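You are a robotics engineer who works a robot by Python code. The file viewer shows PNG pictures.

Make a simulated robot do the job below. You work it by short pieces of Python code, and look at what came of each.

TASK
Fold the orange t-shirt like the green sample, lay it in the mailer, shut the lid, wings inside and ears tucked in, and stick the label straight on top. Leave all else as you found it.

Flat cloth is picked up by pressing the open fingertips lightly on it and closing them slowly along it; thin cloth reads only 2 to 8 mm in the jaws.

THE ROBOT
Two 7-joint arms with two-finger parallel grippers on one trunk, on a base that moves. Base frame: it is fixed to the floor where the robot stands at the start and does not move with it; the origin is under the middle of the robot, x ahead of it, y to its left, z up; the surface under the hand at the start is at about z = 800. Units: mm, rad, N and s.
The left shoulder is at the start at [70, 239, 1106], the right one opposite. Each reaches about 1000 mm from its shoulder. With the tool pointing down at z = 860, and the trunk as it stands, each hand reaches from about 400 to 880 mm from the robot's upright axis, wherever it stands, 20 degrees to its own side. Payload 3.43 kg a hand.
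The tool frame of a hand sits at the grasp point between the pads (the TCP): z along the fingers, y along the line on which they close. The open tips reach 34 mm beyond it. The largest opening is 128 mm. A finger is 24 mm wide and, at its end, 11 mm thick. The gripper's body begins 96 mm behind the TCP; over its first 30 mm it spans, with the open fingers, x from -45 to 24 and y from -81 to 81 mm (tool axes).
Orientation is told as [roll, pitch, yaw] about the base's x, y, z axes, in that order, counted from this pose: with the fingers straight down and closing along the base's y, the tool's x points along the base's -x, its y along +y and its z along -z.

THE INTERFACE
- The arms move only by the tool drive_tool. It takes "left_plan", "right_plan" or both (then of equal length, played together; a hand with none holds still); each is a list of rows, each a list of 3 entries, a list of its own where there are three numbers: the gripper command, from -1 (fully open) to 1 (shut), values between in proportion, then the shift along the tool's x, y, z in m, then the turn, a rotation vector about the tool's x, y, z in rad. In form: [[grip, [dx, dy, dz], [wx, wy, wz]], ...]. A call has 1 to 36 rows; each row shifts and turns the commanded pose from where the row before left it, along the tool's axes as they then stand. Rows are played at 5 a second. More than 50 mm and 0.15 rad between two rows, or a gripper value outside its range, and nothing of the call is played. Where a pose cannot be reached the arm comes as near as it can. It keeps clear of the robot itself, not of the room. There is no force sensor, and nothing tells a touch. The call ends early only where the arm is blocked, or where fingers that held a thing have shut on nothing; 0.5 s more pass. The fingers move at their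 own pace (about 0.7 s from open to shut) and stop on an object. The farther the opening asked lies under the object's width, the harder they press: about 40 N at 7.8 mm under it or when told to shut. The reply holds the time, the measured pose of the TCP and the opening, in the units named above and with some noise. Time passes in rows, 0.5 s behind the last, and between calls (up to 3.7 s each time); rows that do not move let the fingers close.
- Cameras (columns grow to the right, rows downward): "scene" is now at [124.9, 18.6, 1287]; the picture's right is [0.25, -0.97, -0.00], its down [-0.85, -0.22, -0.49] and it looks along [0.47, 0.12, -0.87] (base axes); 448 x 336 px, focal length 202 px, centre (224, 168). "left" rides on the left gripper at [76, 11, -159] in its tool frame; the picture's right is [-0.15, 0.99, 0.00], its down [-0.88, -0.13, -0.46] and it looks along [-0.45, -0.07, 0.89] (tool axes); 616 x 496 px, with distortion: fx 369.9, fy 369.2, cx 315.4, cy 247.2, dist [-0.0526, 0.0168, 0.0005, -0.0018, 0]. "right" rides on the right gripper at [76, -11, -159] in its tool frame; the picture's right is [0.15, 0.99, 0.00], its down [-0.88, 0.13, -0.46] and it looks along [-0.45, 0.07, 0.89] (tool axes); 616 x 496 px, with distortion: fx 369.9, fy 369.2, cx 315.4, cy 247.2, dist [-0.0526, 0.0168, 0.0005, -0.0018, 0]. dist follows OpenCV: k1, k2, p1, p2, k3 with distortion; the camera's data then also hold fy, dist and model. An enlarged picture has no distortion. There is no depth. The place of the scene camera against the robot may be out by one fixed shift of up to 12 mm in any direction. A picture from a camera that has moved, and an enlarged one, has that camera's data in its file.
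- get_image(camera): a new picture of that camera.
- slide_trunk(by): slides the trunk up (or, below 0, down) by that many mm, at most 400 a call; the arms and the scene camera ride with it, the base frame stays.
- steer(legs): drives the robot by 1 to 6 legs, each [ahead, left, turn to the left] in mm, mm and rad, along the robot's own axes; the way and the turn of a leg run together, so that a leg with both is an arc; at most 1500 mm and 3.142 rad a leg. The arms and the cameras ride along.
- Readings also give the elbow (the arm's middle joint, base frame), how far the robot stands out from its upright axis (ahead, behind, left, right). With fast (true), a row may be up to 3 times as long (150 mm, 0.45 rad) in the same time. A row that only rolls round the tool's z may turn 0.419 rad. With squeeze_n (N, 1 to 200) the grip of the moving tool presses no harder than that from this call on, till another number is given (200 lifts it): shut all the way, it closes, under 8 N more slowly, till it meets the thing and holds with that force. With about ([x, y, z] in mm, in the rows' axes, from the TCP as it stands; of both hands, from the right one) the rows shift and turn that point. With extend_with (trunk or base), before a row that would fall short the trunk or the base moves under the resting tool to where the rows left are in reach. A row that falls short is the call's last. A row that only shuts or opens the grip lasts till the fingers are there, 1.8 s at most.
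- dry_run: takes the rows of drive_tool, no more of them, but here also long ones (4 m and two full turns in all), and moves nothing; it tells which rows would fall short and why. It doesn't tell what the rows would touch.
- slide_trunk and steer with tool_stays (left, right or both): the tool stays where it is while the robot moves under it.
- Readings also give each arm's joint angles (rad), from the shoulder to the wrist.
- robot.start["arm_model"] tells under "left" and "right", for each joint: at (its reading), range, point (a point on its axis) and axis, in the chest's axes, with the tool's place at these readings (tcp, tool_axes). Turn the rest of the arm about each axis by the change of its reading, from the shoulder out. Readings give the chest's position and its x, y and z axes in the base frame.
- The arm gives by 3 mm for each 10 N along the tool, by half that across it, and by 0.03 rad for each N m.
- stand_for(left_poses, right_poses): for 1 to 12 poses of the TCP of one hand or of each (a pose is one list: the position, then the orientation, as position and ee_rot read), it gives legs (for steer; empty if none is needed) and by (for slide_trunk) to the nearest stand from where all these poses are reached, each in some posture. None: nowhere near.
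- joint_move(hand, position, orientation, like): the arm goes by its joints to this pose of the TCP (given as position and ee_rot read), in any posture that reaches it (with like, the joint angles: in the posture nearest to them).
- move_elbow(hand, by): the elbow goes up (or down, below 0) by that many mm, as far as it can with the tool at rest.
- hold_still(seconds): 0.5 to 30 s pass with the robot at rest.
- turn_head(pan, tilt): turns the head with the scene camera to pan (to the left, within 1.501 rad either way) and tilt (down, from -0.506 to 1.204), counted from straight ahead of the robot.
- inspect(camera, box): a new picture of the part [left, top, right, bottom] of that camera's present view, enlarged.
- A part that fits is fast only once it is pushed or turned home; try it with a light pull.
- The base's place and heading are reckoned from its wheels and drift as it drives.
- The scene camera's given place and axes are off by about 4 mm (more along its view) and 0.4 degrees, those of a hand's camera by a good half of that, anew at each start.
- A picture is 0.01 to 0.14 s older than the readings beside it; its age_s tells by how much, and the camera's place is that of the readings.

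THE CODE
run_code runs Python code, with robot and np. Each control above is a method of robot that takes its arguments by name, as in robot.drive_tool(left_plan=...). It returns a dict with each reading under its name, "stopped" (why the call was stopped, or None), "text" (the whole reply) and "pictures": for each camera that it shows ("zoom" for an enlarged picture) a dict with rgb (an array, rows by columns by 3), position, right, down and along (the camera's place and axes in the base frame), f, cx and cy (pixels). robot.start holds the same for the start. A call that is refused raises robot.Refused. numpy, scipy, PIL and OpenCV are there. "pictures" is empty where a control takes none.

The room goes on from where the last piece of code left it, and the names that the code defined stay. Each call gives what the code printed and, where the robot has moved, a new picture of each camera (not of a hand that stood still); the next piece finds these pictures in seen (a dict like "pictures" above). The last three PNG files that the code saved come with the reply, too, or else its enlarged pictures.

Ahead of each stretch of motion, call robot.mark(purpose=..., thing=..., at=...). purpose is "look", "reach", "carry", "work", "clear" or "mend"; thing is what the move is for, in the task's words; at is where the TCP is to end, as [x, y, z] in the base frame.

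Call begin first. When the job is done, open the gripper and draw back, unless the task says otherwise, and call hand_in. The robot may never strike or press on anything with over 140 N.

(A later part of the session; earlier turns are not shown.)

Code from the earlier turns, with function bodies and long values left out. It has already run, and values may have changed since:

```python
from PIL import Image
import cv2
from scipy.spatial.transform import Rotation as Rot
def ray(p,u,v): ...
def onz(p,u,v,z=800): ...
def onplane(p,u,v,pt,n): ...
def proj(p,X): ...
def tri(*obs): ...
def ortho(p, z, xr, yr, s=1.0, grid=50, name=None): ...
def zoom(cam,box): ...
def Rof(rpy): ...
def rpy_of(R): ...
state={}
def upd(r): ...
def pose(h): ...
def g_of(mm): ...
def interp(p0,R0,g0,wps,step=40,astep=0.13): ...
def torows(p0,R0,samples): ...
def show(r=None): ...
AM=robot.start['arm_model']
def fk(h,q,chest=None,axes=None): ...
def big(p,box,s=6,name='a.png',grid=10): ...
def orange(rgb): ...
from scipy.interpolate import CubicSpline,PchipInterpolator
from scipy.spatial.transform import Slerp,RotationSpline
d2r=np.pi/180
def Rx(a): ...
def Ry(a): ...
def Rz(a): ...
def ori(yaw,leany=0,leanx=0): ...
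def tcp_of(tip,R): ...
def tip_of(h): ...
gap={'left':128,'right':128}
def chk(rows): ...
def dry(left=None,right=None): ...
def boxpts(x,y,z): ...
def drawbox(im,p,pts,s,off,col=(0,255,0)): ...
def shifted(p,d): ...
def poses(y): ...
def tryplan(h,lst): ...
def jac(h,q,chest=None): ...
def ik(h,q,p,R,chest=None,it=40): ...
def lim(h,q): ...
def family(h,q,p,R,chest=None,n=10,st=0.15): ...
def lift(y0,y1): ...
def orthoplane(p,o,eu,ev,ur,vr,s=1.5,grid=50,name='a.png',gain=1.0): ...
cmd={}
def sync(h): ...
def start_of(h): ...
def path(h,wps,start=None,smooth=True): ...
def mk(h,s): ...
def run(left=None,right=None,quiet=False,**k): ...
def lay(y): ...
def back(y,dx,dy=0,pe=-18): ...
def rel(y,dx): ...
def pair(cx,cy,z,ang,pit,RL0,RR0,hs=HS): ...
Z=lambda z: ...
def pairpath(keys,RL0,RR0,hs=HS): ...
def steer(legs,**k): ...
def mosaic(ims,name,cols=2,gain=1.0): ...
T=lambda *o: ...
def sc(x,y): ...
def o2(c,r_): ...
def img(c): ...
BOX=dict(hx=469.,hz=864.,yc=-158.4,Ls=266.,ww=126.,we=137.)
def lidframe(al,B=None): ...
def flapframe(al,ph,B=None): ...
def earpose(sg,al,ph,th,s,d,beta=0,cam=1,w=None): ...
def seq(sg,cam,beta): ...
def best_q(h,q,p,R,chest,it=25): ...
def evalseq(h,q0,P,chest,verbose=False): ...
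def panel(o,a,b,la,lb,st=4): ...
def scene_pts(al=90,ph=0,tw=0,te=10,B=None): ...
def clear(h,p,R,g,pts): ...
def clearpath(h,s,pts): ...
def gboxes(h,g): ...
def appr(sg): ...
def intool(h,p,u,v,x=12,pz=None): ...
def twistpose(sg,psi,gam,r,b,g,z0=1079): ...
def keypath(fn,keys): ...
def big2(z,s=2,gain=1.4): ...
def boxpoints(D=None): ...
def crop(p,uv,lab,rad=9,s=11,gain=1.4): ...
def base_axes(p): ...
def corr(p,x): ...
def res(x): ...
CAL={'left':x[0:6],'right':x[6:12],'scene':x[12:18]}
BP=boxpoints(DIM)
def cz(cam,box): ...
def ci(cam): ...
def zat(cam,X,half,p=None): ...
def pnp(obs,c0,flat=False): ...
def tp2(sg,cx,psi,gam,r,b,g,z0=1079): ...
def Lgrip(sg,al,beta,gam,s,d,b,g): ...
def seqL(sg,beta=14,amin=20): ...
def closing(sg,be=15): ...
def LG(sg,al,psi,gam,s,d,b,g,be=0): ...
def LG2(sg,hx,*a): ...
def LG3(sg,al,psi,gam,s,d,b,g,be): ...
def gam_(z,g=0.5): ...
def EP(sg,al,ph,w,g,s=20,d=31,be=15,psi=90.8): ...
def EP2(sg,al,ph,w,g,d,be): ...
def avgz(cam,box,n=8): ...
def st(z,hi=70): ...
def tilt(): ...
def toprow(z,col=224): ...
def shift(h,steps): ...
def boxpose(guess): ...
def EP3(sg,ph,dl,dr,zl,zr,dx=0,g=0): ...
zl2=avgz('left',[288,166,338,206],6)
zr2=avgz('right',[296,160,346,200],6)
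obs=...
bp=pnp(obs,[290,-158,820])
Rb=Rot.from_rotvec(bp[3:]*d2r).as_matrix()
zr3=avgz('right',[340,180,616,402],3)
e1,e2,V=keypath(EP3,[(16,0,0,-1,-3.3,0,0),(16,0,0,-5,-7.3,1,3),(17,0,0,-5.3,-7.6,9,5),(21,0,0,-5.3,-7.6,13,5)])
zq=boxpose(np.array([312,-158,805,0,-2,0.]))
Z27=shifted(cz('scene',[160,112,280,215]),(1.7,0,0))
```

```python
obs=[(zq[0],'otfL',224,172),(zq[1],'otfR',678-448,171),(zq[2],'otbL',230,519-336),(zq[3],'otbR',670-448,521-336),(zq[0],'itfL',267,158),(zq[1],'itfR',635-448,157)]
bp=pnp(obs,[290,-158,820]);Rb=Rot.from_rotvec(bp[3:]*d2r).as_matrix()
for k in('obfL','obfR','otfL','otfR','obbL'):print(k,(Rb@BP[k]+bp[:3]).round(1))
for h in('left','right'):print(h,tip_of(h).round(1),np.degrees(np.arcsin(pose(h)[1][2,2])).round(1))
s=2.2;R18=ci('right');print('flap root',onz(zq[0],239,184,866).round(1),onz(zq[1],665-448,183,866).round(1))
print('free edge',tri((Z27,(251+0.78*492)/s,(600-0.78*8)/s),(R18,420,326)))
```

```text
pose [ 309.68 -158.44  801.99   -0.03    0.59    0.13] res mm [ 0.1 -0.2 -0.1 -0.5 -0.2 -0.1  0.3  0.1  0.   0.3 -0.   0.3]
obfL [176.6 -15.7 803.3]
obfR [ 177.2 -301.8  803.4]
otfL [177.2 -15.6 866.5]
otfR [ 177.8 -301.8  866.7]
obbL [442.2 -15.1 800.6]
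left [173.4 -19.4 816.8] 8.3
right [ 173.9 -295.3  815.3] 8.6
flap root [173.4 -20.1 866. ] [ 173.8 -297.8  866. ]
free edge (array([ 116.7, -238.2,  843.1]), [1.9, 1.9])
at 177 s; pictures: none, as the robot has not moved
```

```python
Fx,Fz=174.0,865.7
BOX.update(hx=Fx+267,yc=-158.3,hz=865.)
def VB(ph,press=0,lift=0,sB=45,xA=225,y=-168,extra=0):
    a=ph*d2r;B=np.array([Fx-sB*np.cos(a)-1.4*np.sin(a)+extra,y,Fz-sB*np.sin(a)+1.4*np.cos(a)]);A=np.array([xA,y,867.-press])
    d=A-B;g=np.linalg.norm(d);pit=np.degrees(np.arctan2(d[2],d[0]))
    return (A+B)/2+np.array([0,0,lift]),ori(90,0,-pit),g
t0,Rs,_=start_of('right');tE,RE,gE=VB(21,0)
sp=Slerp([0,1],Rot.from_matrix([Rs,RE]));Rf=lambda f:sp(f).as_matrix()
print(np.degrees(np.linalg.norm(Rot.from_matrix(Rs.T@RE).as_rotvec())))
sr_a=path('right',[(t0+[0,0,3.5],Rs,0,2),(t0+[0,0,4],Rs,20,2),(t0+[-35,0,5],Rs,20,3),(np.array([98,-296,822]),Rf(.06),20,3)])
sr_b=path('right',[(np.array([78,-285,865]),Rf(.28),30,4),(np.array([105,-235,915]),Rf(.62),65,6),(tE+[-8,0,35],Rf(.95),gE,6),(tE+[0,0,8],RE,gE,3)],start=(np.array([98,-296,822.]),Rf(.06),20))
sl_a=shift('left',[((0.5,0,-3),2),((0.5,0,-3),8)])
P0=scene_pts(al=0,ph=21,tw=90,te=90);clearpath('right',sr_a[4:]+sr_b,P0)
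fin=[(tcp_of(t,R),R,g_of(g)) for t,R,g in[VB(p,3) for p in(21,45,70,92)]]
dry(None,sr_a+sr_b+fin)
```

```text
119.16586325637985
right {'lid': (10.0, 'f-', 24), 'flap': (9.5, 'f+', 24), 'wing': (15.3, 'f+', 0), 'ear': (8.9, 'f-', 0), 'walls': (8.4, 'f+', 0), 'shelf': (316.7, 'hous', 24), 'table': (2.0, 'f-', 0)}
{'right_plan': (33, (np.float64(22.7), np.float64(0.2)))} every row is in reach
at 177 s; pictures: scene
```

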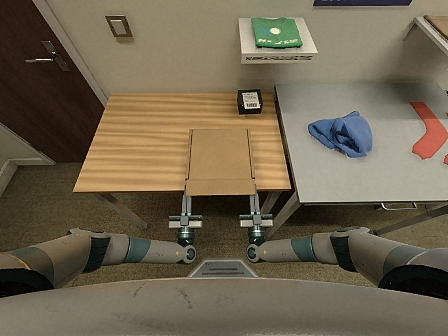

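```python
sl_all=shift('left',[((0.5,0,-3),2),((0.5,0,-3),len(sr_a+sr_b)-2)])
robot.mark(purpose='reach',thing='mailer front flap',at=sr_b[-1][0].round().tolist())
r=run(sl_all,sr_a+sr_b)
zq=boxpose(np.array([310,-158,802,0,0,0.]))
R19=ci('right');zr=zat('right',(177,-297,835),70,R19);Image.fromarray(gam_(zr,.6)).save('a.png')
```

```text
left tip [174.5 -19.4 816.8] err [-0.2  0.1  5. ] rot err [ 0.2 -1.3  0.3] gap 1.7 elbow [-111.0, 194.0, 1037.0] q [0.363, 0.344, -1.829, 1.161, -1.312, -1.669, 2.37]
right tip [ 178.5 -168.5  866.6] err [ 0.  -0.4 -0.3] rot err [-0.1 -0.3  0. ] gap 94.5 elbow [144.0, -470.0, 1284.0] q [1.264, 0.229, -2.032, 1.789, 0.934, -1.183, 0.225]
at 184 s; pictures: scene, right, b.png, a.png
```

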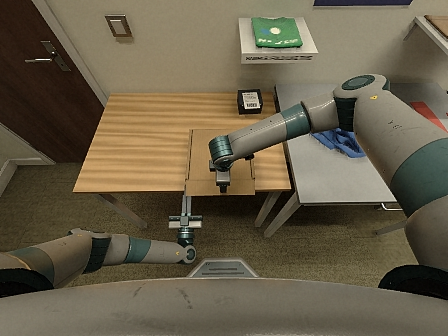

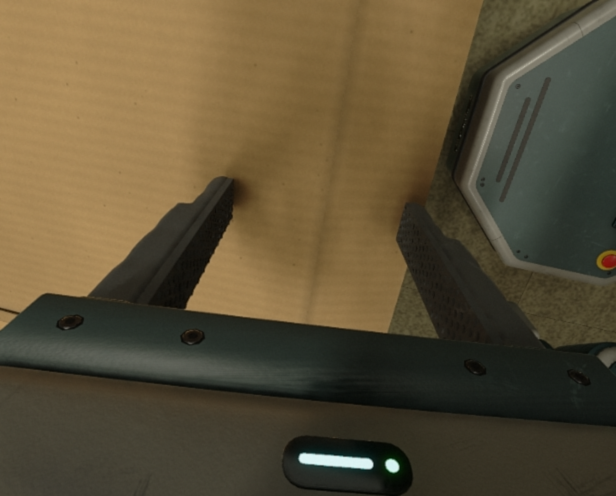

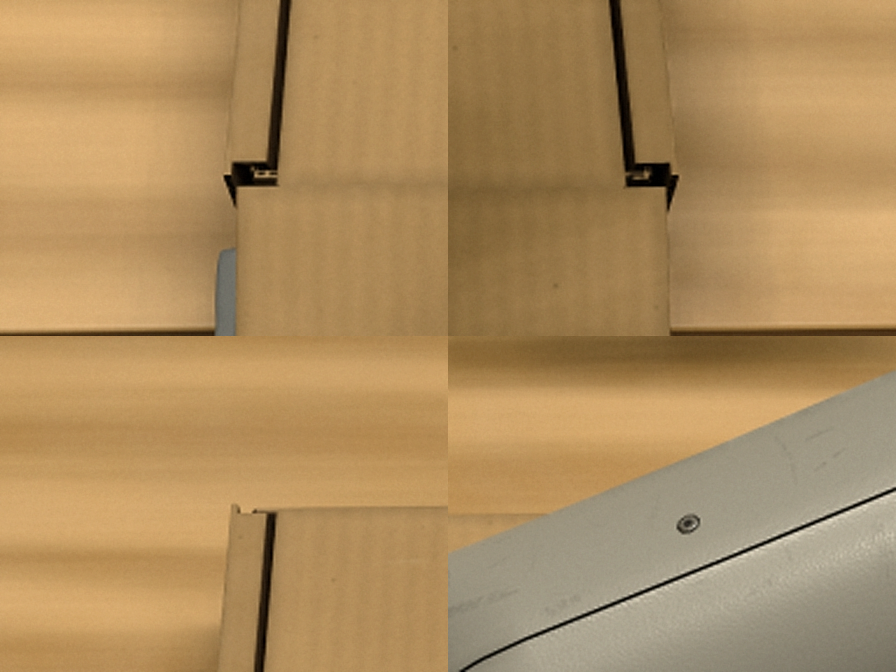

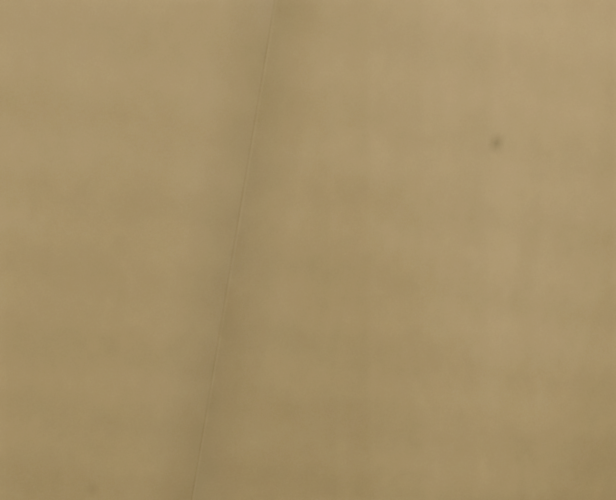

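```python
def VBs(keys):
    K=np.array([k[:-1] for k in keys],float);T=np.cumsum([0]+[k[-1] for k in keys[1:]])
    V=PchipInterpolator(T,K)(np.arange(1,T[-1]+1));return [(lambda t,R,g:(tcp_of(t,R),R,g_of(g)))(*VB(v[0],v[1],v[2],extra=v[3])) for v in V]
sr=VBs([(21,0,8,0,0),(21.5,0.5,-4,0,4)])
robot.mark(purpose='work',thing='mailer front flap',at=sr[-1][0].round().tolist())
r=run(None,sr)
t0,Rs,_=start_of('left')
sl=path('left',[(t0+[0,0,6.5],Rs,0,2),(t0+[0,0,7],Rs,20,2),(t0+[-35,0,8],Rs,20,3),(t0+[-90,8,10],Rs,20,4)])
robot.mark(purpose='clear',thing='mailer ears',at=sl[-1][0].round().tolist())
r=run(sl,None)
print(tip_of('right').round(1),(pose('right')[0]-cmd['right'][0]).round(1))
L17=ci('left');Image.fromarray(gam_(L17,.45)).save('a.png')
zq=boxpose(np.array([310,-158,802,0,0,0.]))
```

```text
right tip [ 179.1 -168.7  856.7] err [ 0.6 -0.6  2.2] rot err [-0.1 -0.3 -0.1] gap 94.3 elbow [142.0, -469.0, 1278.0] q [1.246, 0.225, -2.035, 1.761, 0.929, -1.169, 0.213]
left tip [ 84.6 -11.4 822.4] err [-0.2 -0.   1.4] rot err [-0.1  0.1  0.3] gap 19.7 elbow [-163.0, 221.0, 1031.0] q [0.236, 0.41, -1.813, 1.306, -1.419, -1.749, 2.285]
[ 179.1 -168.6  857. ] [ 0.8 -0.5  2.5]
at 188 s; pictures: scene, right, left, a.png, b.png
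```

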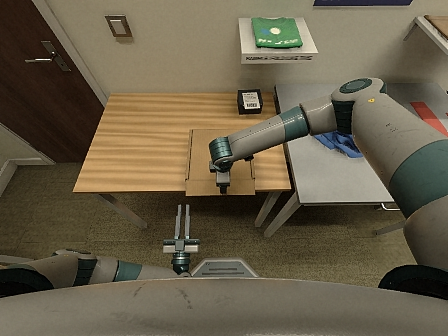

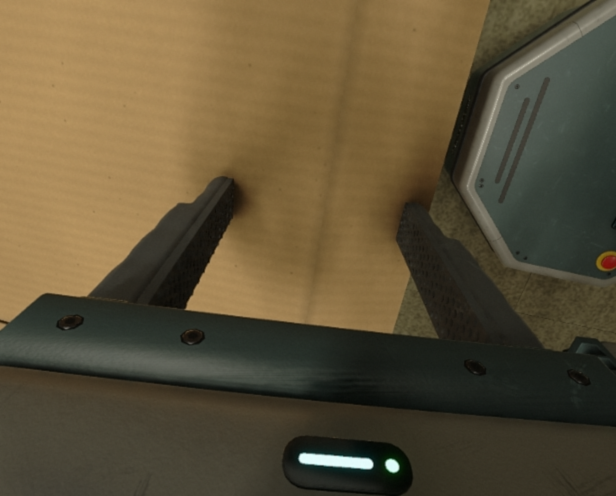

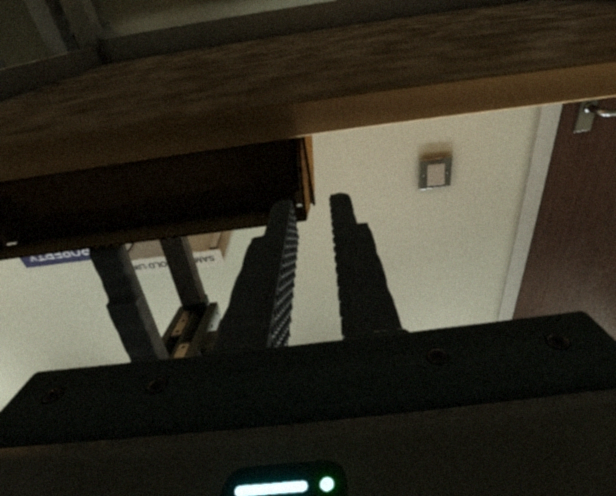

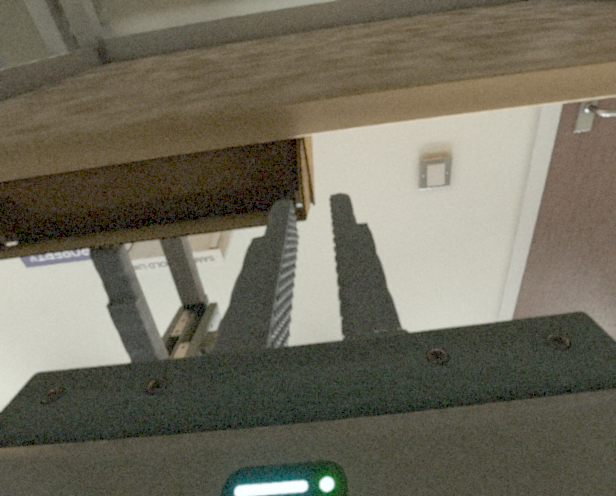

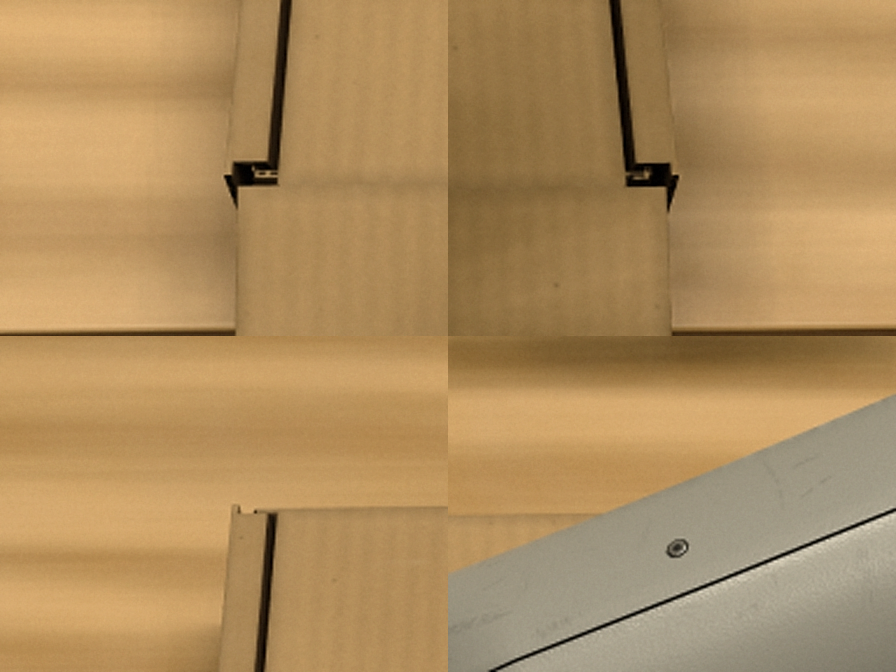

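```python
sr=VBs([(21.5,0.5,-4,0,0),(26,2,-5,0,3),(60,2,-5,0,7),(86,2,-4,0.5,6),(90,2,-4,3,3),(90,2,-4,3,3)])
dry(None,sr)
robot.mark(purpose='work',thing='mailer front flap',at=sr[-1][0].round().tolist())
r=run(None,sr)
L17=ci('left');zl=zat('left',(175,-90,835),170,L17);Image.fromarray(gam_(zl,.45)).save('a.png')
zq=boxpose(np.array([310,-158,802,0,0,0.]))
```

```text
{'right_plan': (22, (np.float64(2.2), np.float64(0.047)))} every row is in reach
right tip [ 202.8 -166.6  842.9] err [2.1 1.3 3.6] rot err [ 0.  -0.9  0.2] gap 65.7 elbow [114.0, -445.0, 1210.0] q [1.086, 0.162, -2.196, 1.829, 0.175, -1.496, 0.607]
STOPPED: stopped in row 22 (right hand): the held thing left the tool; the commanded pose is now the measured one 
 clock: 194.6
left_position: [51.4, -11.2, 817.0]
left_ee_rot: [-3.025, -1.438, 3.026]
left_finger_gap: 19.7
left_joint angles: [0.236, 0.41, -1.813, 1.307, -1.421, -1.749, 2.285]
left_elbow: [-163.0, 222.0, 1030.0]
right_position: [179.7, -166.7, 867.8]
right_ee_rot: [-0.747, 0.0, 1.574]
right_finger_gap: 65.7
right_joint angles: [1.086, 0.162, -2.196, 1.829, 0.175, -1.496, 0.607]
right_elbow: [114.0, -445.0, 1210.0]
right joints allow a turn about the tool's z of: [4.014, -4.014]
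trunk travel left (down, up): [-907.0, 33.0]
robot x, y, heading: [-317.1, -160.4, -0.01]
stands out: [560.0, 300.0, 460.0, 360.0]
chest position: [-318.5, -157.8, 1426.0]
chest axes: [[1.0, -0.0077, -0.0029], [0.0077, 1.0, -0.0006], [0.0029, 0.0005, 1.0]]
head pan, tilt: [-0.002, 1.051]
stopped in row 22 (right hand): the held thing left the tool; the commanded pose is now the measured one
at 195 s; pictures: scene, right, a.png, b.png
```

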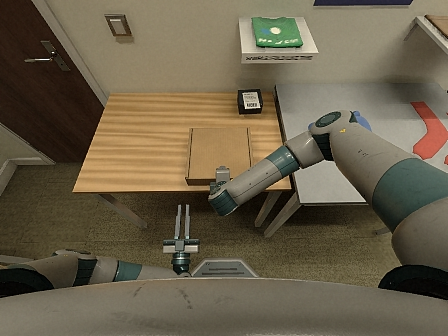

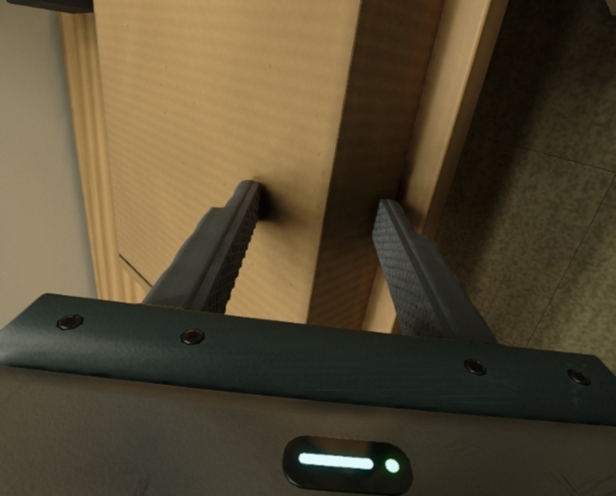

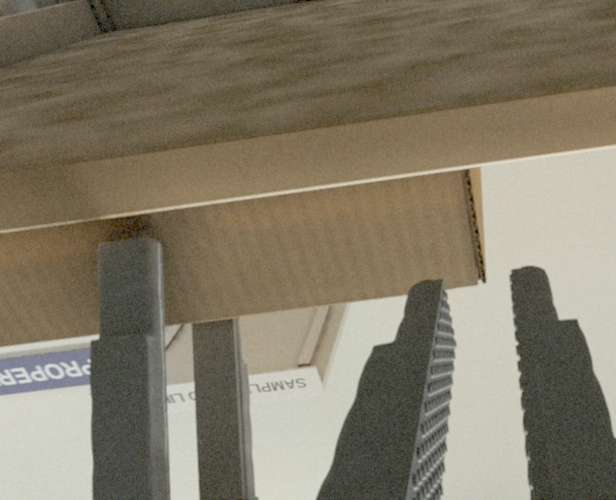

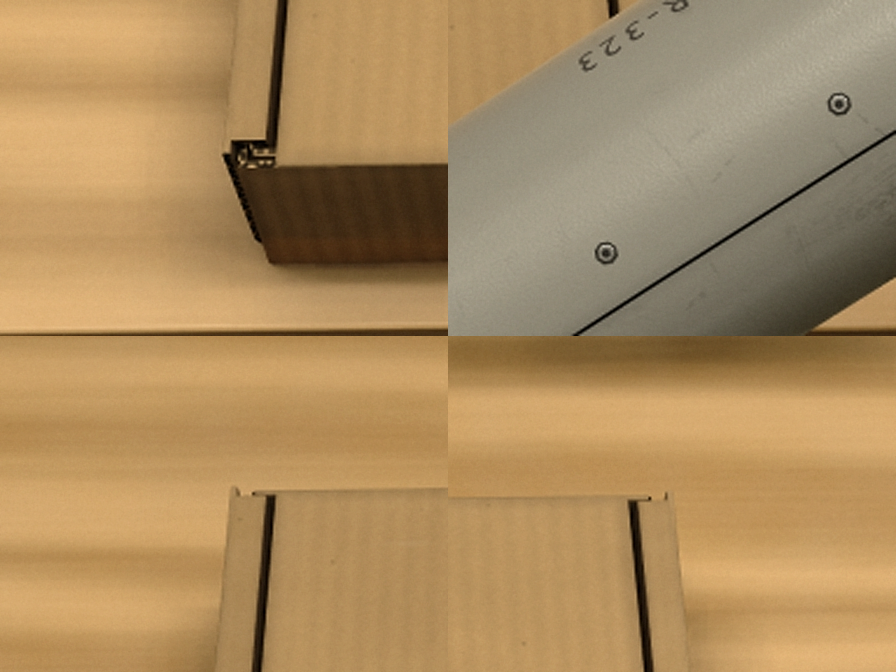

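```python
sync('right');gap['right']=state['right_finger_gap']
obs=[(zq[0],'otfL',223,154),(zq[2],'otbL',231,487-336),(zq[3],'otbR',670-448,492-336),(zq[0],'itfL',266,140)]
bp=pnp(obs,[315,-158,801],True)
print('front',bp[0]-132.8,'flap top',onz(zq[0],243,168,866).round(1),'flap bottom',onz(zq[0],270,262,805).round(1),'wall bottom',onz(zq[0],257,242,801).round(1))
R20=ci('right');zr=cz('right',[280,0,520,260]);Image.fromarray(gam_(zr,.7)).save('a.png')
print('R cam flap top',onz(R20,361,0,866.5).round(1),onz(R20,309,320,866.5).round(1),'bottom',onz(R20,442,0,805).round(1),onz(R20,365,325,805).round(1))
p,R=pose('right');print([(p+R@np.array([0,y_,34])).round(1) for y_ in(-32.85,32.85)])
```

```text
pose [ 318.04 -157.81  801.1    -0.      0.     -0.12] res mm [ 0.   0.  -0.3 -0.5  0.4 -0.2 -0.1  0.5 -0.  -0.   0. ]
front 185.2378758038276 flap top [180.1 -20.9 866. ] flap bottom [178.1 -19.7 805. ] wall bottom [186.8 -14.4 801. ]
R cam flap top [ 179.5 -264.1  866.5] [ 178.2 -113.5  866.5] bottom [ 178.9 -276.3  805. ] [175.7 -80.4 805. ]
[array([ 226.9, -166.5,  865.2]), array([ 178.7, -166.7,  820.5])]
at 195 s; pictures: a.png
```

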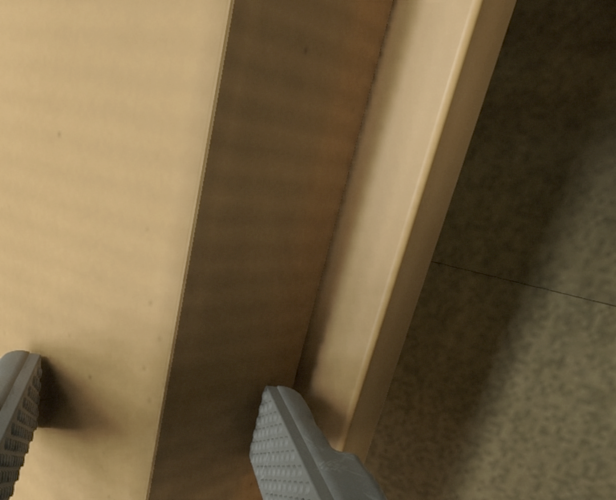

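```python
t0,Rs,g0=start_of('right')
sr=path('right',[(t0+[0,0,-5],Rs,g0,2),(t0+[3,0,-5.5],Rs,61,3),(t0+[3,0,-5.5],Rs,61,3)])
robot.mark(purpose='work',thing='mailer front flap',at=sr[-1][0].round().tolist())
r=run(None,sr)
if r['stopped']: sync('right');gap['right']=state['right_finger_gap']
R20=ci('right');zq=boxpose(np.array([318,-158,802,0,0,0.]))
p,R=pose('right');print([(p+R@np.array([0,y_*state['right_finger_gap']/2,34])).round(1) for y_ in(-1,1)])
```

```text
right tip [ 203.8 -166.6  842.8] err [-2.2  0.1  5.2] rot err [ 0.  -0.6 -0.2] gap 63.6 elbow [113.0, -443.0, 1209.0] q [1.08, 0.161, -2.196, 1.819, 0.166, -1.497, 0.607]
[array([ 227. , -166.6,  864.6]), array([ 180.7, -166.6,  820.9])]
at 197 s; pictures: scene, b.png
```

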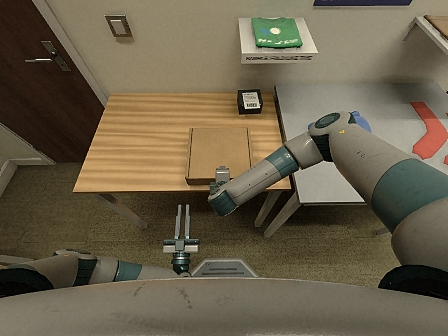

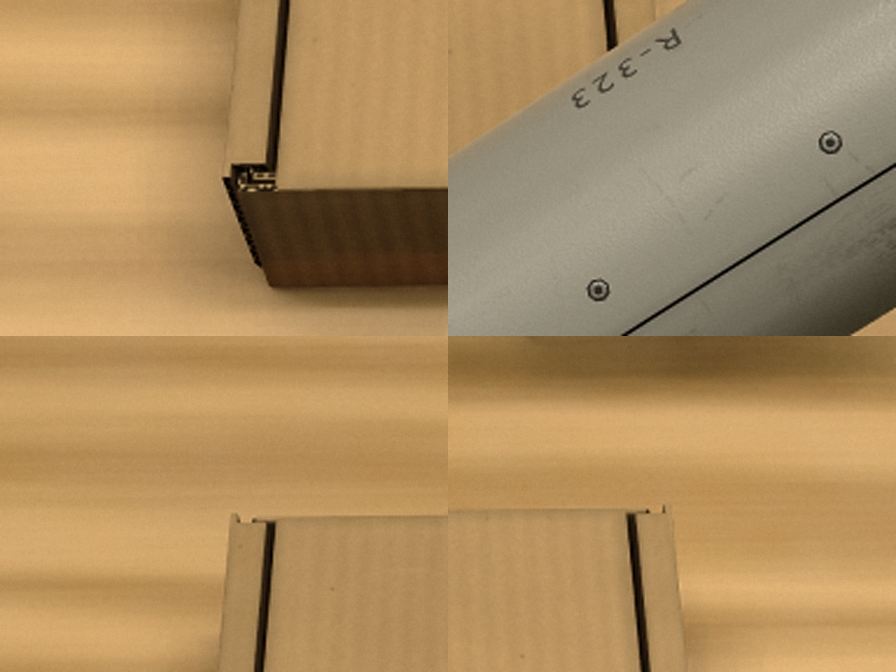

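```python
t0,Rs,g0=start_of('right');tm=tip_of('right')
sr=path('right',[(tm+[-3,0,1],Rs,66,2),(tm+[-10,0,8],Rs,72,2),(tm+[-30,-40,55],ori(90,0,-35),60,4),(tm+[-20,-150,110],ori(90,0,-25),30,5)])
robot.mark(purpose='clear',thing='mailer front flap',at=sr[-1][0].round().tolist())
r=run(None,sr)
if r['stopped']: sync('right');gap['right']=state['right_finger_gap']
zq=boxpose(np.array([318,-158,802,0,0,0.]))
L18=ci('left');zl=zat('left',(180,-90,835),170,L18);Image.fromarray(gam_(zl,.45)).save('a.png')
```

```text
right tip [ 183.5 -317.7  953.6] err [-0.5 -1.3  0.8] rot err [ 0.3 -0.2  0.1] gap 30.4 elbow [106.0, -619.0, 1349.0] q [1.408, 0.595, -2.149, 2.241, 0.562, -1.29, 0.38]
at 201 s; pictures: scene, right, b.png, a.png
```

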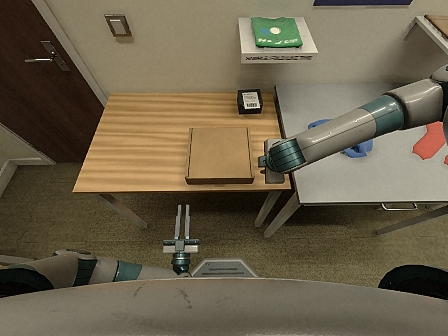

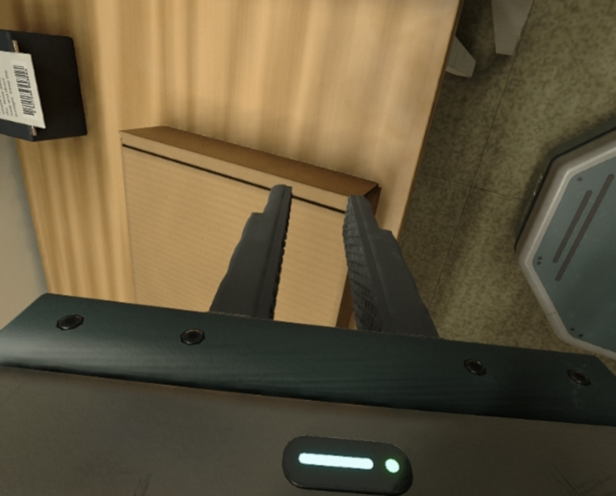

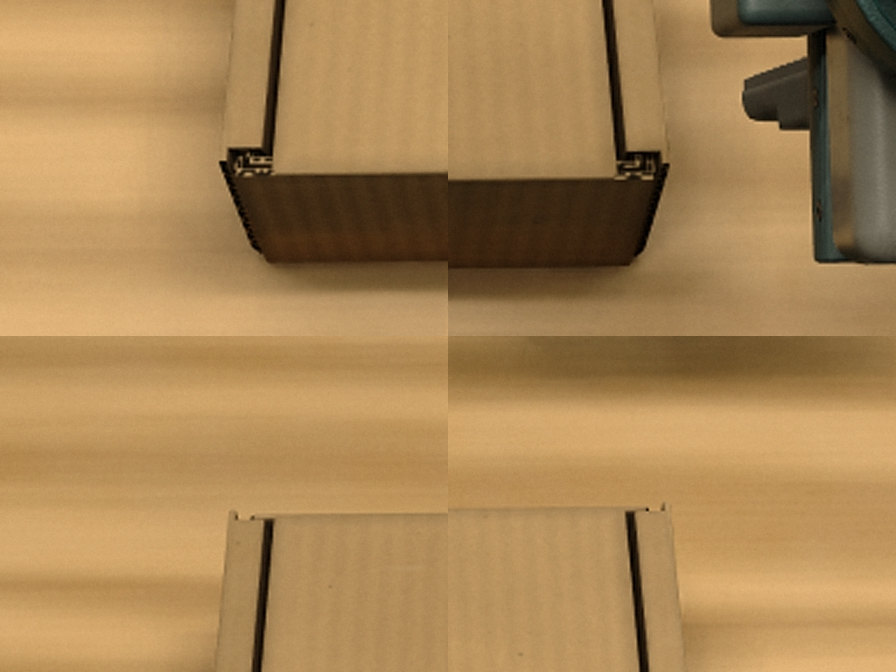

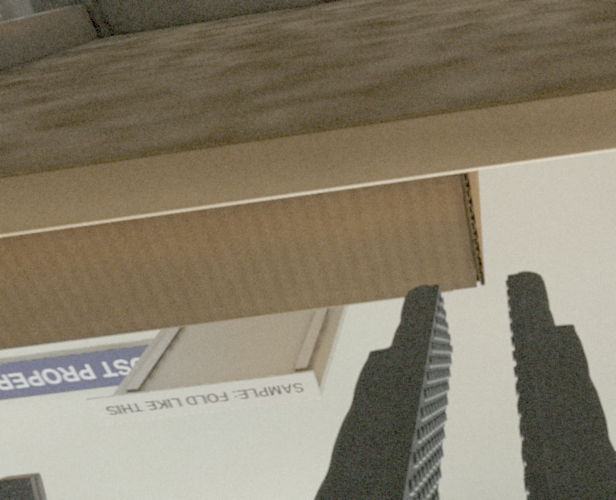

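```python
print(CAL)
from PIL import Image
S=ci('scene'); Rr=ci('right')
Image.fromarray(S['rgb']).resize((1344,1008),Image.LANCZOS).save('s.png')
Image.fromarray(Rr['rgb']).resize((1232,992),Image.LANCZOS).save('r.png')
print({k:v for k,v in S.items() if k!='rgb'})
print({k:v for k,v in Rr.items() if k!='rgb'})
```

```text
{'left': array([ 0.30150973, -2.28803321, -1.29452384, -0.13114047, -0.07783878, -0.18379363]), 'right': array([-0.68830626,  2.64899389, -0.52591143, -0.00001439, -0.28800807,  0.19049388]), 'scene': array([ 5.84828272, -1.84995157,  9.2370091 , -0.16215655,  0.34978007,  0.2921794 ])}
{'position': array([-189.17633929, -166.10705253, 1601.09033672]), 'right': array([-0.01744931, -0.99989545,  0.002488  ]), 'down': array([-0.8700282 ,  0.01392087, -0.49284503]), 'along': array([ 0.49275575, -0.01067238, -0.87009164]), 'f': 201.9, 'cx': 224.0, 'cy': 168.0, 'age_s': 0.027}
{'position': array([ 110.41824961, -393.11334267, 1135.78526671]), 'right': array([-0.89422808, -0.14048676, -0.42496911]), 'down': array([-0.31052604,  0.87857564,  0.36290819]), 'along': array([ 0.32239638,  0.45651951, -0.82917118]), 'f': 369.9, 'cx': 315.4, 'cy': 247.2, 'fy': 369.2, 'dist': array([-0.0526,  0.0168,  0.0005, -0.0018,  0.    ]), 'model': 'radial', 'age_s': 0.038}
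at 201 s; pictures: s.png, r.png
```

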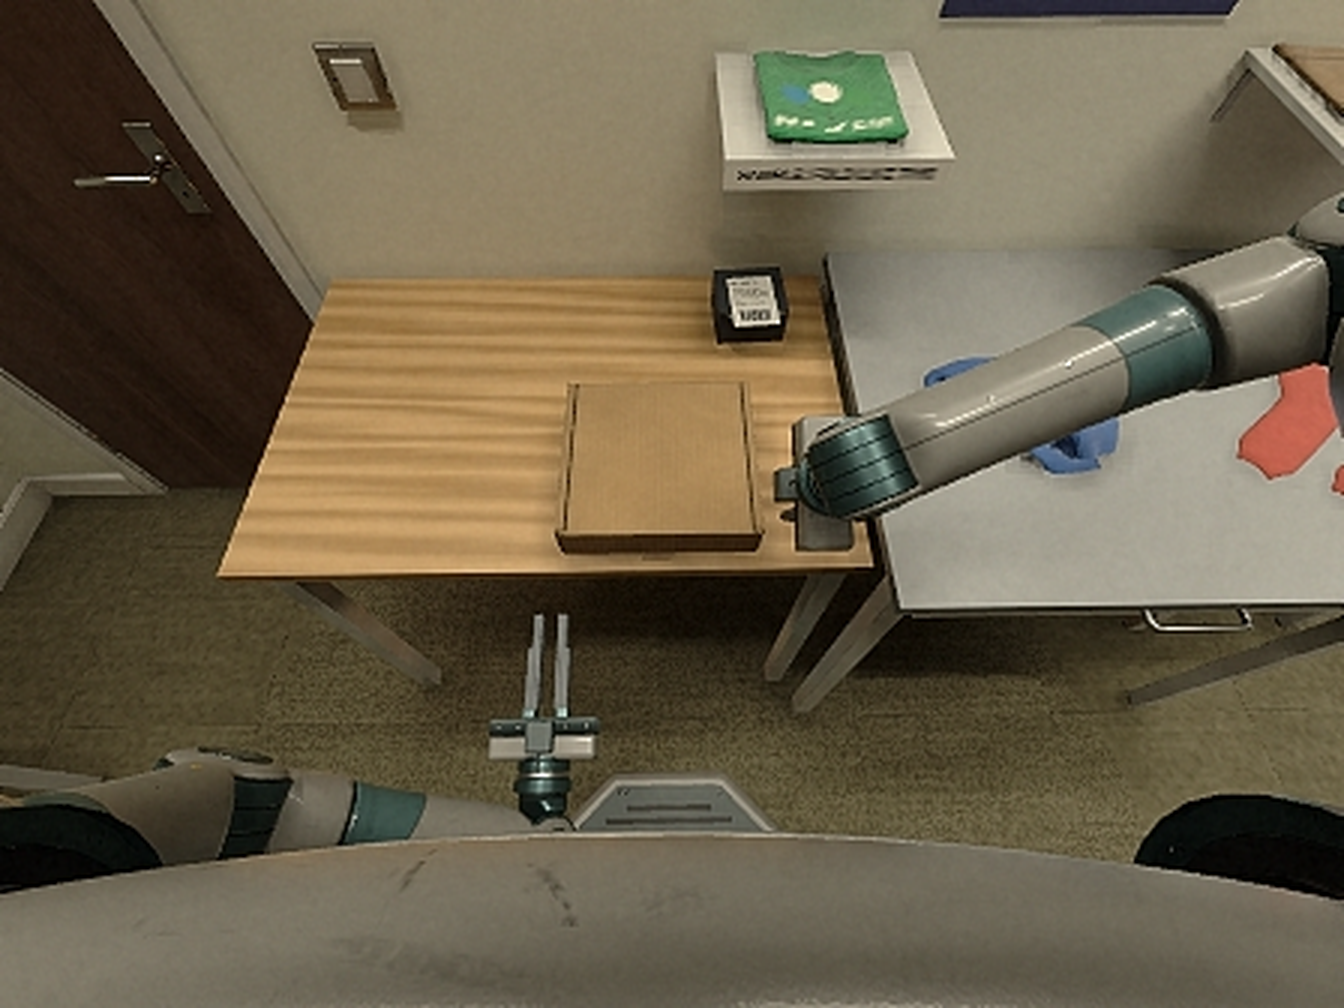

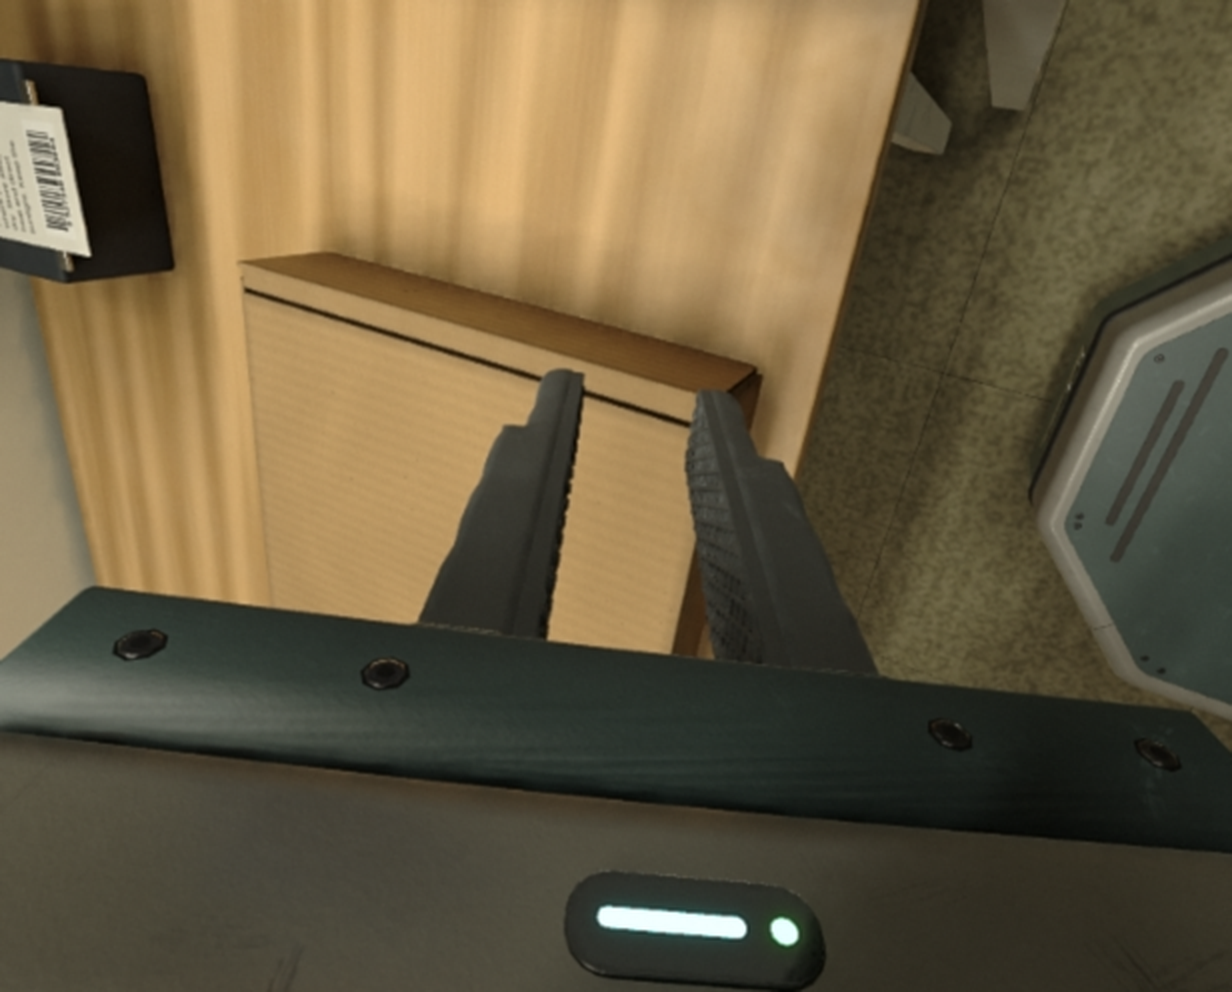

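```python
ZS=shifted(cz('scene',[225,82,275,120]),(1.7,0,0))
ZR=cz('right',[0,20,150,141])
print(ZS['rgb'].shape,ZR['rgb'].shape, {k:v for k,v in ZR.items() if k!='rgb'})
Image.fromarray(cv2.resize(gam_(ZS,0.7),None,fx=2.5,fy=2.5,interpolation=cv2.INTER_CUBIC)).save('s.png')
Image.fromarray(cv2.resize(gam_(ZR,0.6),None,fx=2,fy=2,interpolation=cv2.INTER_CUBIC)).save('r.png')
L=ci('left')
Image.fromarray(cv2.resize(gam_(L,0.7),None,fx=2,fy=2,interpolation=cv2.INTER_CUBIC)).save('l.png')
```

```text
(336, 448, 3) (500, 616, 3) {'position': array([ 110.41824961, -393.11334267, 1135.78526671]), 'right': array([-0.89422808, -0.14048676, -0.42496911]), 'down': array([-0.31052604,  0.87857564,  0.36290819]), 'along': array([ 0.32239638,  0.45651951, -0.82917118]), 'f': 1432.0, 'cx': 1263.6, 'cy': 916.5, 'age_s': 0.038}
at 201 s; pictures: s.png, r.png, l.png
```

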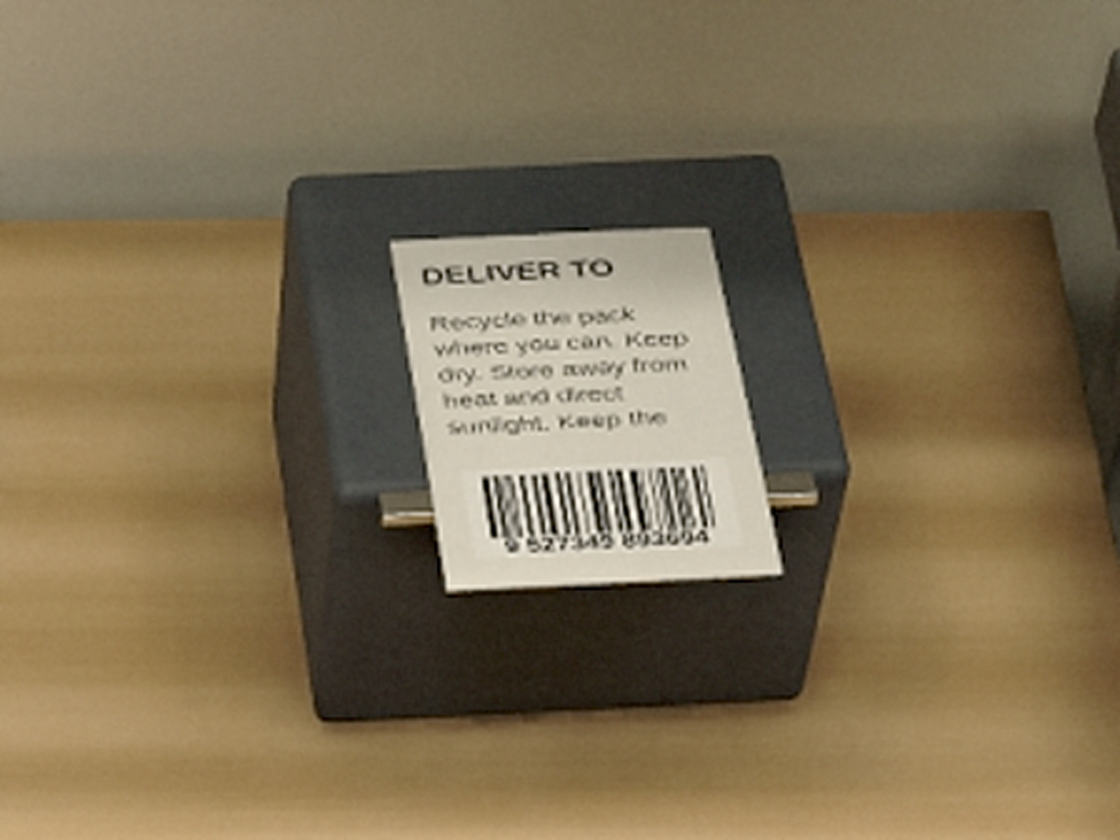

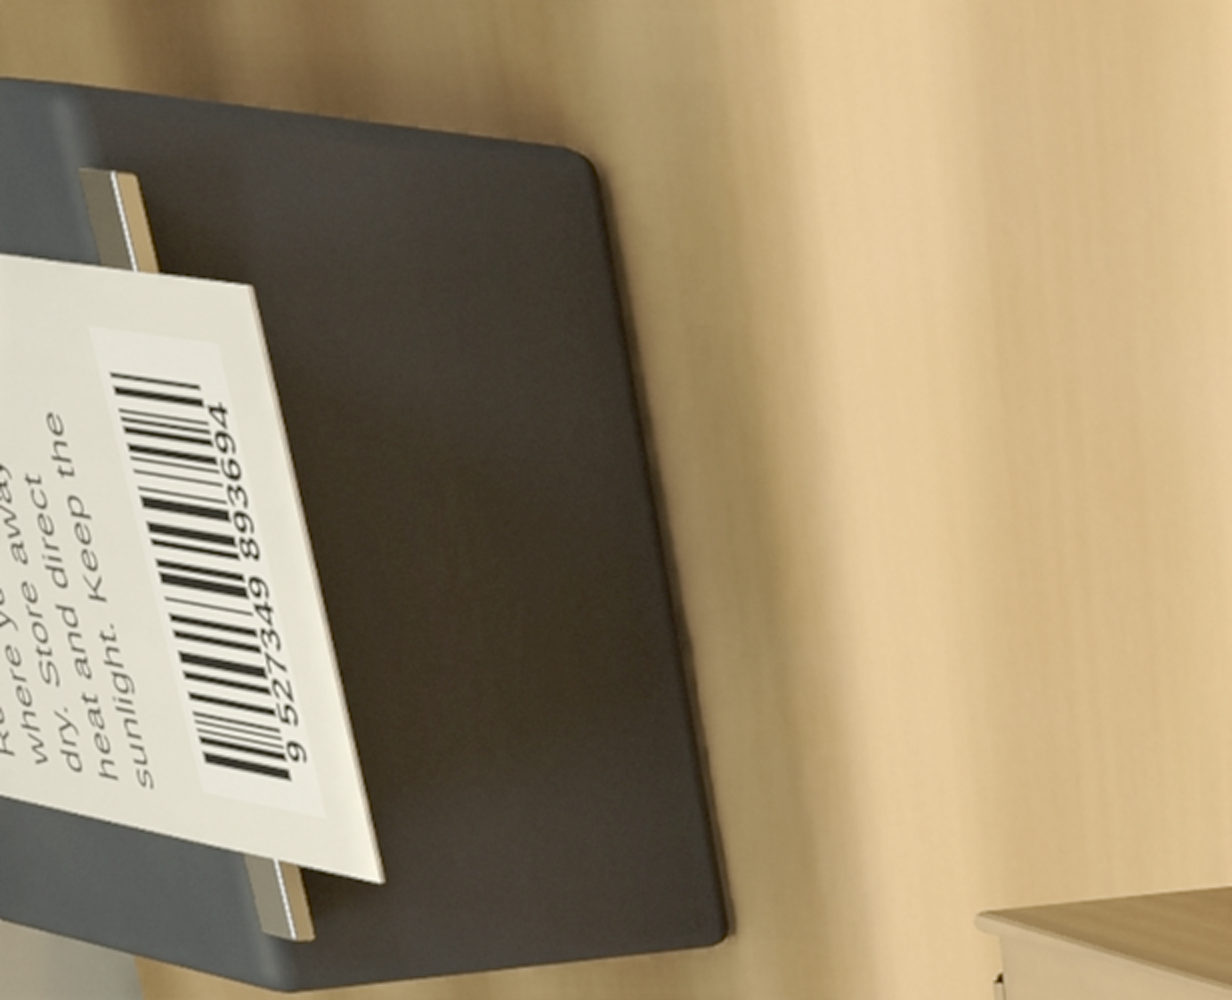

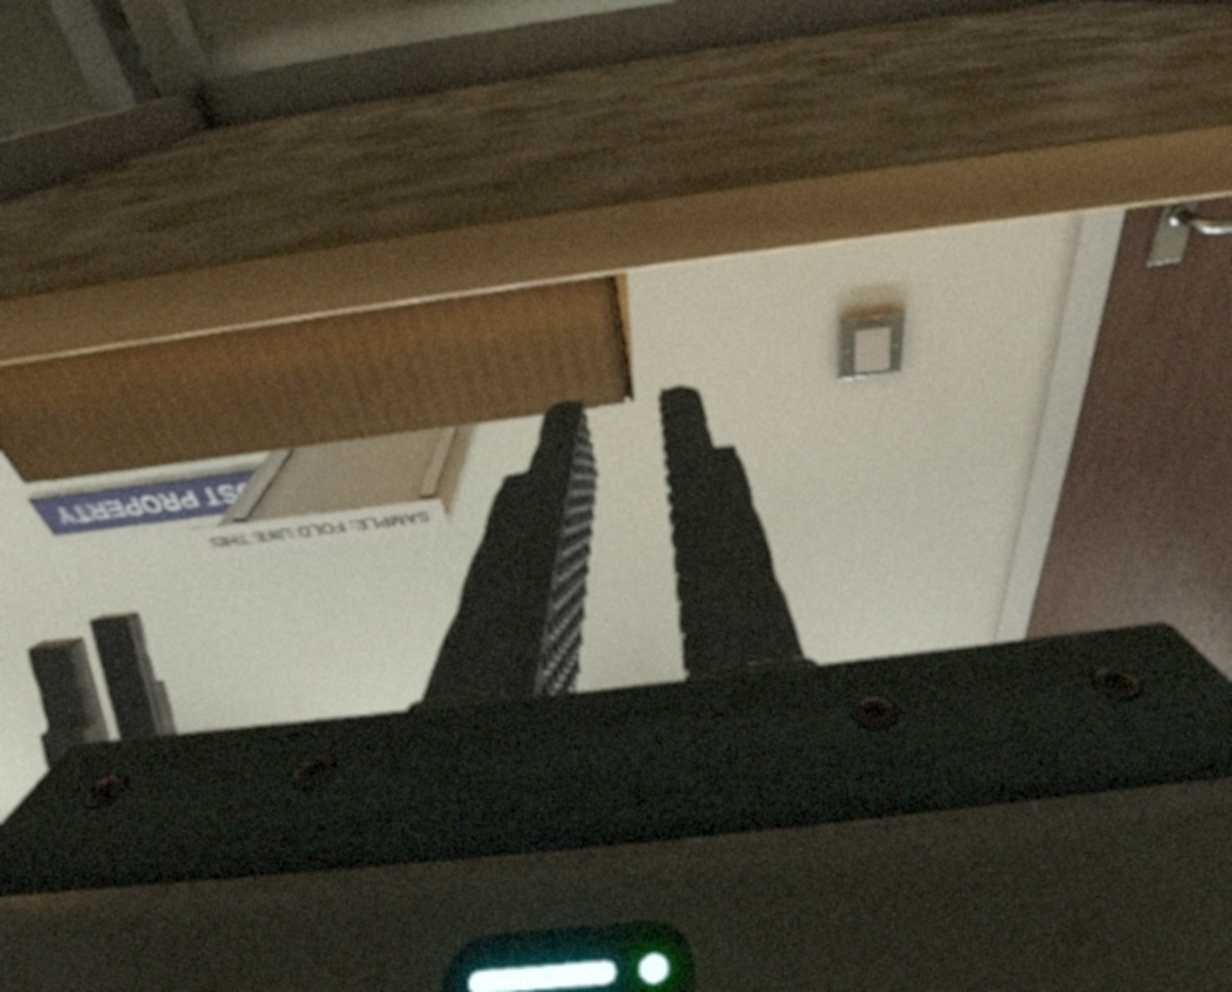

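```python
s=lambda u,v:(ZS,u/2.5,v/2.5); r_=lambda u,v:(ZR,u/2,v/2)
NL=tri(s(445,591),r_(383,883));NR=tri(s(783,575),r_(252,286))
print('NL',NL,'NR',NR)
print('barL',tri(s(383,516),r_(294,938)),'barR',tri(s(817,491),r_(115,171)))
print('botL',tri(s(318,720),r_(725,940)),'botR',tri(s(800,698),r_(590,155)))
print('onz bot',onz(ZR,725/2,940/2,801),onz(ZR,590/2,155/2,801),onz(ZS,318/2.5,720/2.5,801),onz(ZS,800/2.5,698/2.5,801))
print('topL',tri(s(338,495),r_(285,985)),'topR',tri(s(848,468),r_(68,88)))
z=(NL[0][2]+NR[0][2])/2
for n,(u,v) in dict(FL=(390,240),FR=(711,227),NL=(445,591),NR=(783,575),hFL=(292,178),hFR=(778,156)).items(): print(n,onz(ZS,u/2.5,v/2.5,z).round(1))
print(robot.start['arm_model']['right'] if 0 else '')
print({k:v for k,v in state.items() if k not in('text',)})
```

```text
NL (array([ 555.4, -283.3,  879.2]), [0.0, 0.0]) NR (array([ 558. , -358.6,  879.9]), [0.6, 0.6])
barL (array([ 578.7, -270.9,  879.5]), [0.0, 0.0]) barR (array([ 585.2, -369.2,  878.7]), [0.8, 0.8])
botL (array([ 586.5, -261.6,  808.3]), [0.2, 0.2]) botR (array([ 589.7, -377.4,  810.1]), [0.2, 0.2])
onz bot [ 597.49398912 -258.69496582  801.        ] [ 602.68185623 -376.7847078   801.        ] [ 593.34711355 -262.29865811  801.        ] [ 598.8172775  -379.99067526  801.        ]
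topL (array([ 588.7, -261.6,  876.5]), [0.1, 0.1]) topR (array([ 594.5, -377.7,  876.9]), [0.6, 0.6])
FL [ 669.2 -278.1  879.6]
FR [ 672.5 -354.2  879.6]
NL [ 555.1 -283.3  879.6]
NR [ 558.9 -359.2  879.6]
hFL [ 691.  -256.1  879.6]
hFR [ 697.  -372.6  879.6]

{'stopped': None, 'clock': 200.5, 'left_position': [50.9, -11.8, 817.3], 'left_ee_rot': [-3.033, -1.438, 3.035], 'left_finger_gap': 19.7, 'left_joint angles': [0.234, 0.41, -1.815, 1.306, -1.421, -1.751, 2.285], 'left_elbow': [-163.0, 221.0, 1030.0], 'right_position': [169.0, -317.9, 984.4], 'right_ee_rot': [-0.44, -0.005, 1.573], 'right_finger_gap': 30.4, 'right_joint angles': [1.408, 0.595, -2.149, 2.241, 0.562, -1.29, 0.38], 'right_elbow': [106.0, -619.0, 1349.0], 'trunk travel left (down, up)': [-907.0, 33.0], 'robot x, y, heading': [-317.1, -160.4, -0.01], 'stands out': [530.0, 300.0, 460.0, 540.0], 'chest position': [-318.8, -159.1, 1426.3], 'chest axes': [[1.0, -0.0077, -0.0027], [0.0077, 1.0, 0.0003], [0.0027, -0.0003, 1.0]], 'head pan, tilt': [-0.002, 1.051], "right joints allow a turn about the tool's z of": [4.538, -3.665], "left joints allow a turn about the tool's z of": [5.236, -0.698], 'stopped in row 22 (right hand)': 'the held thing left the tool; the commanded pose is now the measured one'}
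at 201 s; pictures: none, as the robot has not moved
```

```python
LC=np.array([556.8,-321.0,879.5]);LY=2.7
def Rg(psi,pitch): return Rz(psi)@ori(90,0,-90+pitch)
print(Rg(20,4).round(2))
qR=np.array(state['right_joint angles']);qL=np.array(state['left_joint angles'])
print(np.array(AM['right']['range']))
ch0=np.array(state['chest position'])
print('shoulder',fk('right',qR)[2].round(0))
for dx in(0,80,150):
  for dz in(0,-100,-200,-300):
    ch=ch0+[dx,0,dz]
    P=[(np.array([300,-380,960.]),Rg(10,35)),(np.array([500,-350,890.]),Rg(20,4)),(np.array([575,-324,880.]),Rg(20,4)),(np.array([540,-324,960.]),Rg(20,8)),(np.array([400,-230,960.]),Rg(18,8)),(np.array([280,-161,885.]),Rg(17,10)),(np.array([230,-177,890.]),Rg(17,10))]
    print(dx,dz,round(evalseq('right',qR,P,ch),2))
```

```text
[[ 0.34 -0.07  0.94]
 [-0.94 -0.02  0.34]
 [-0.   -1.   -0.07]]
[[-1.15192  2.96706]
 [-0.40143  2.56563]
 [-2.56563  2.56563]
 [ 0.03491  2.51327]
 [-2.86234  2.86234]
 [-2.00713  2.00713]
 [-3.00197  3.00197]]
shoulder [[-254. -323. 1427.]
 [-255. -400. 1427.]
 [-150. -472. 1409.]
 [ 106. -620. 1349.]
 [ 112. -524. 1290.]
 [  65. -319. 1199.]
 [  88. -319. 1149.]]
0 0 -1
0 -100 0.27
0 -200 0.13
0 -300 0.06
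80 0 0.28
80 -100 0.07
80 -200 -0.09
80 -300 -0.16
150 0 0.16
150 -100 -0.08
150 -200 -0.27
150 -300 -0.37
at 201 s; pictures: none, as the robot has not moved
```

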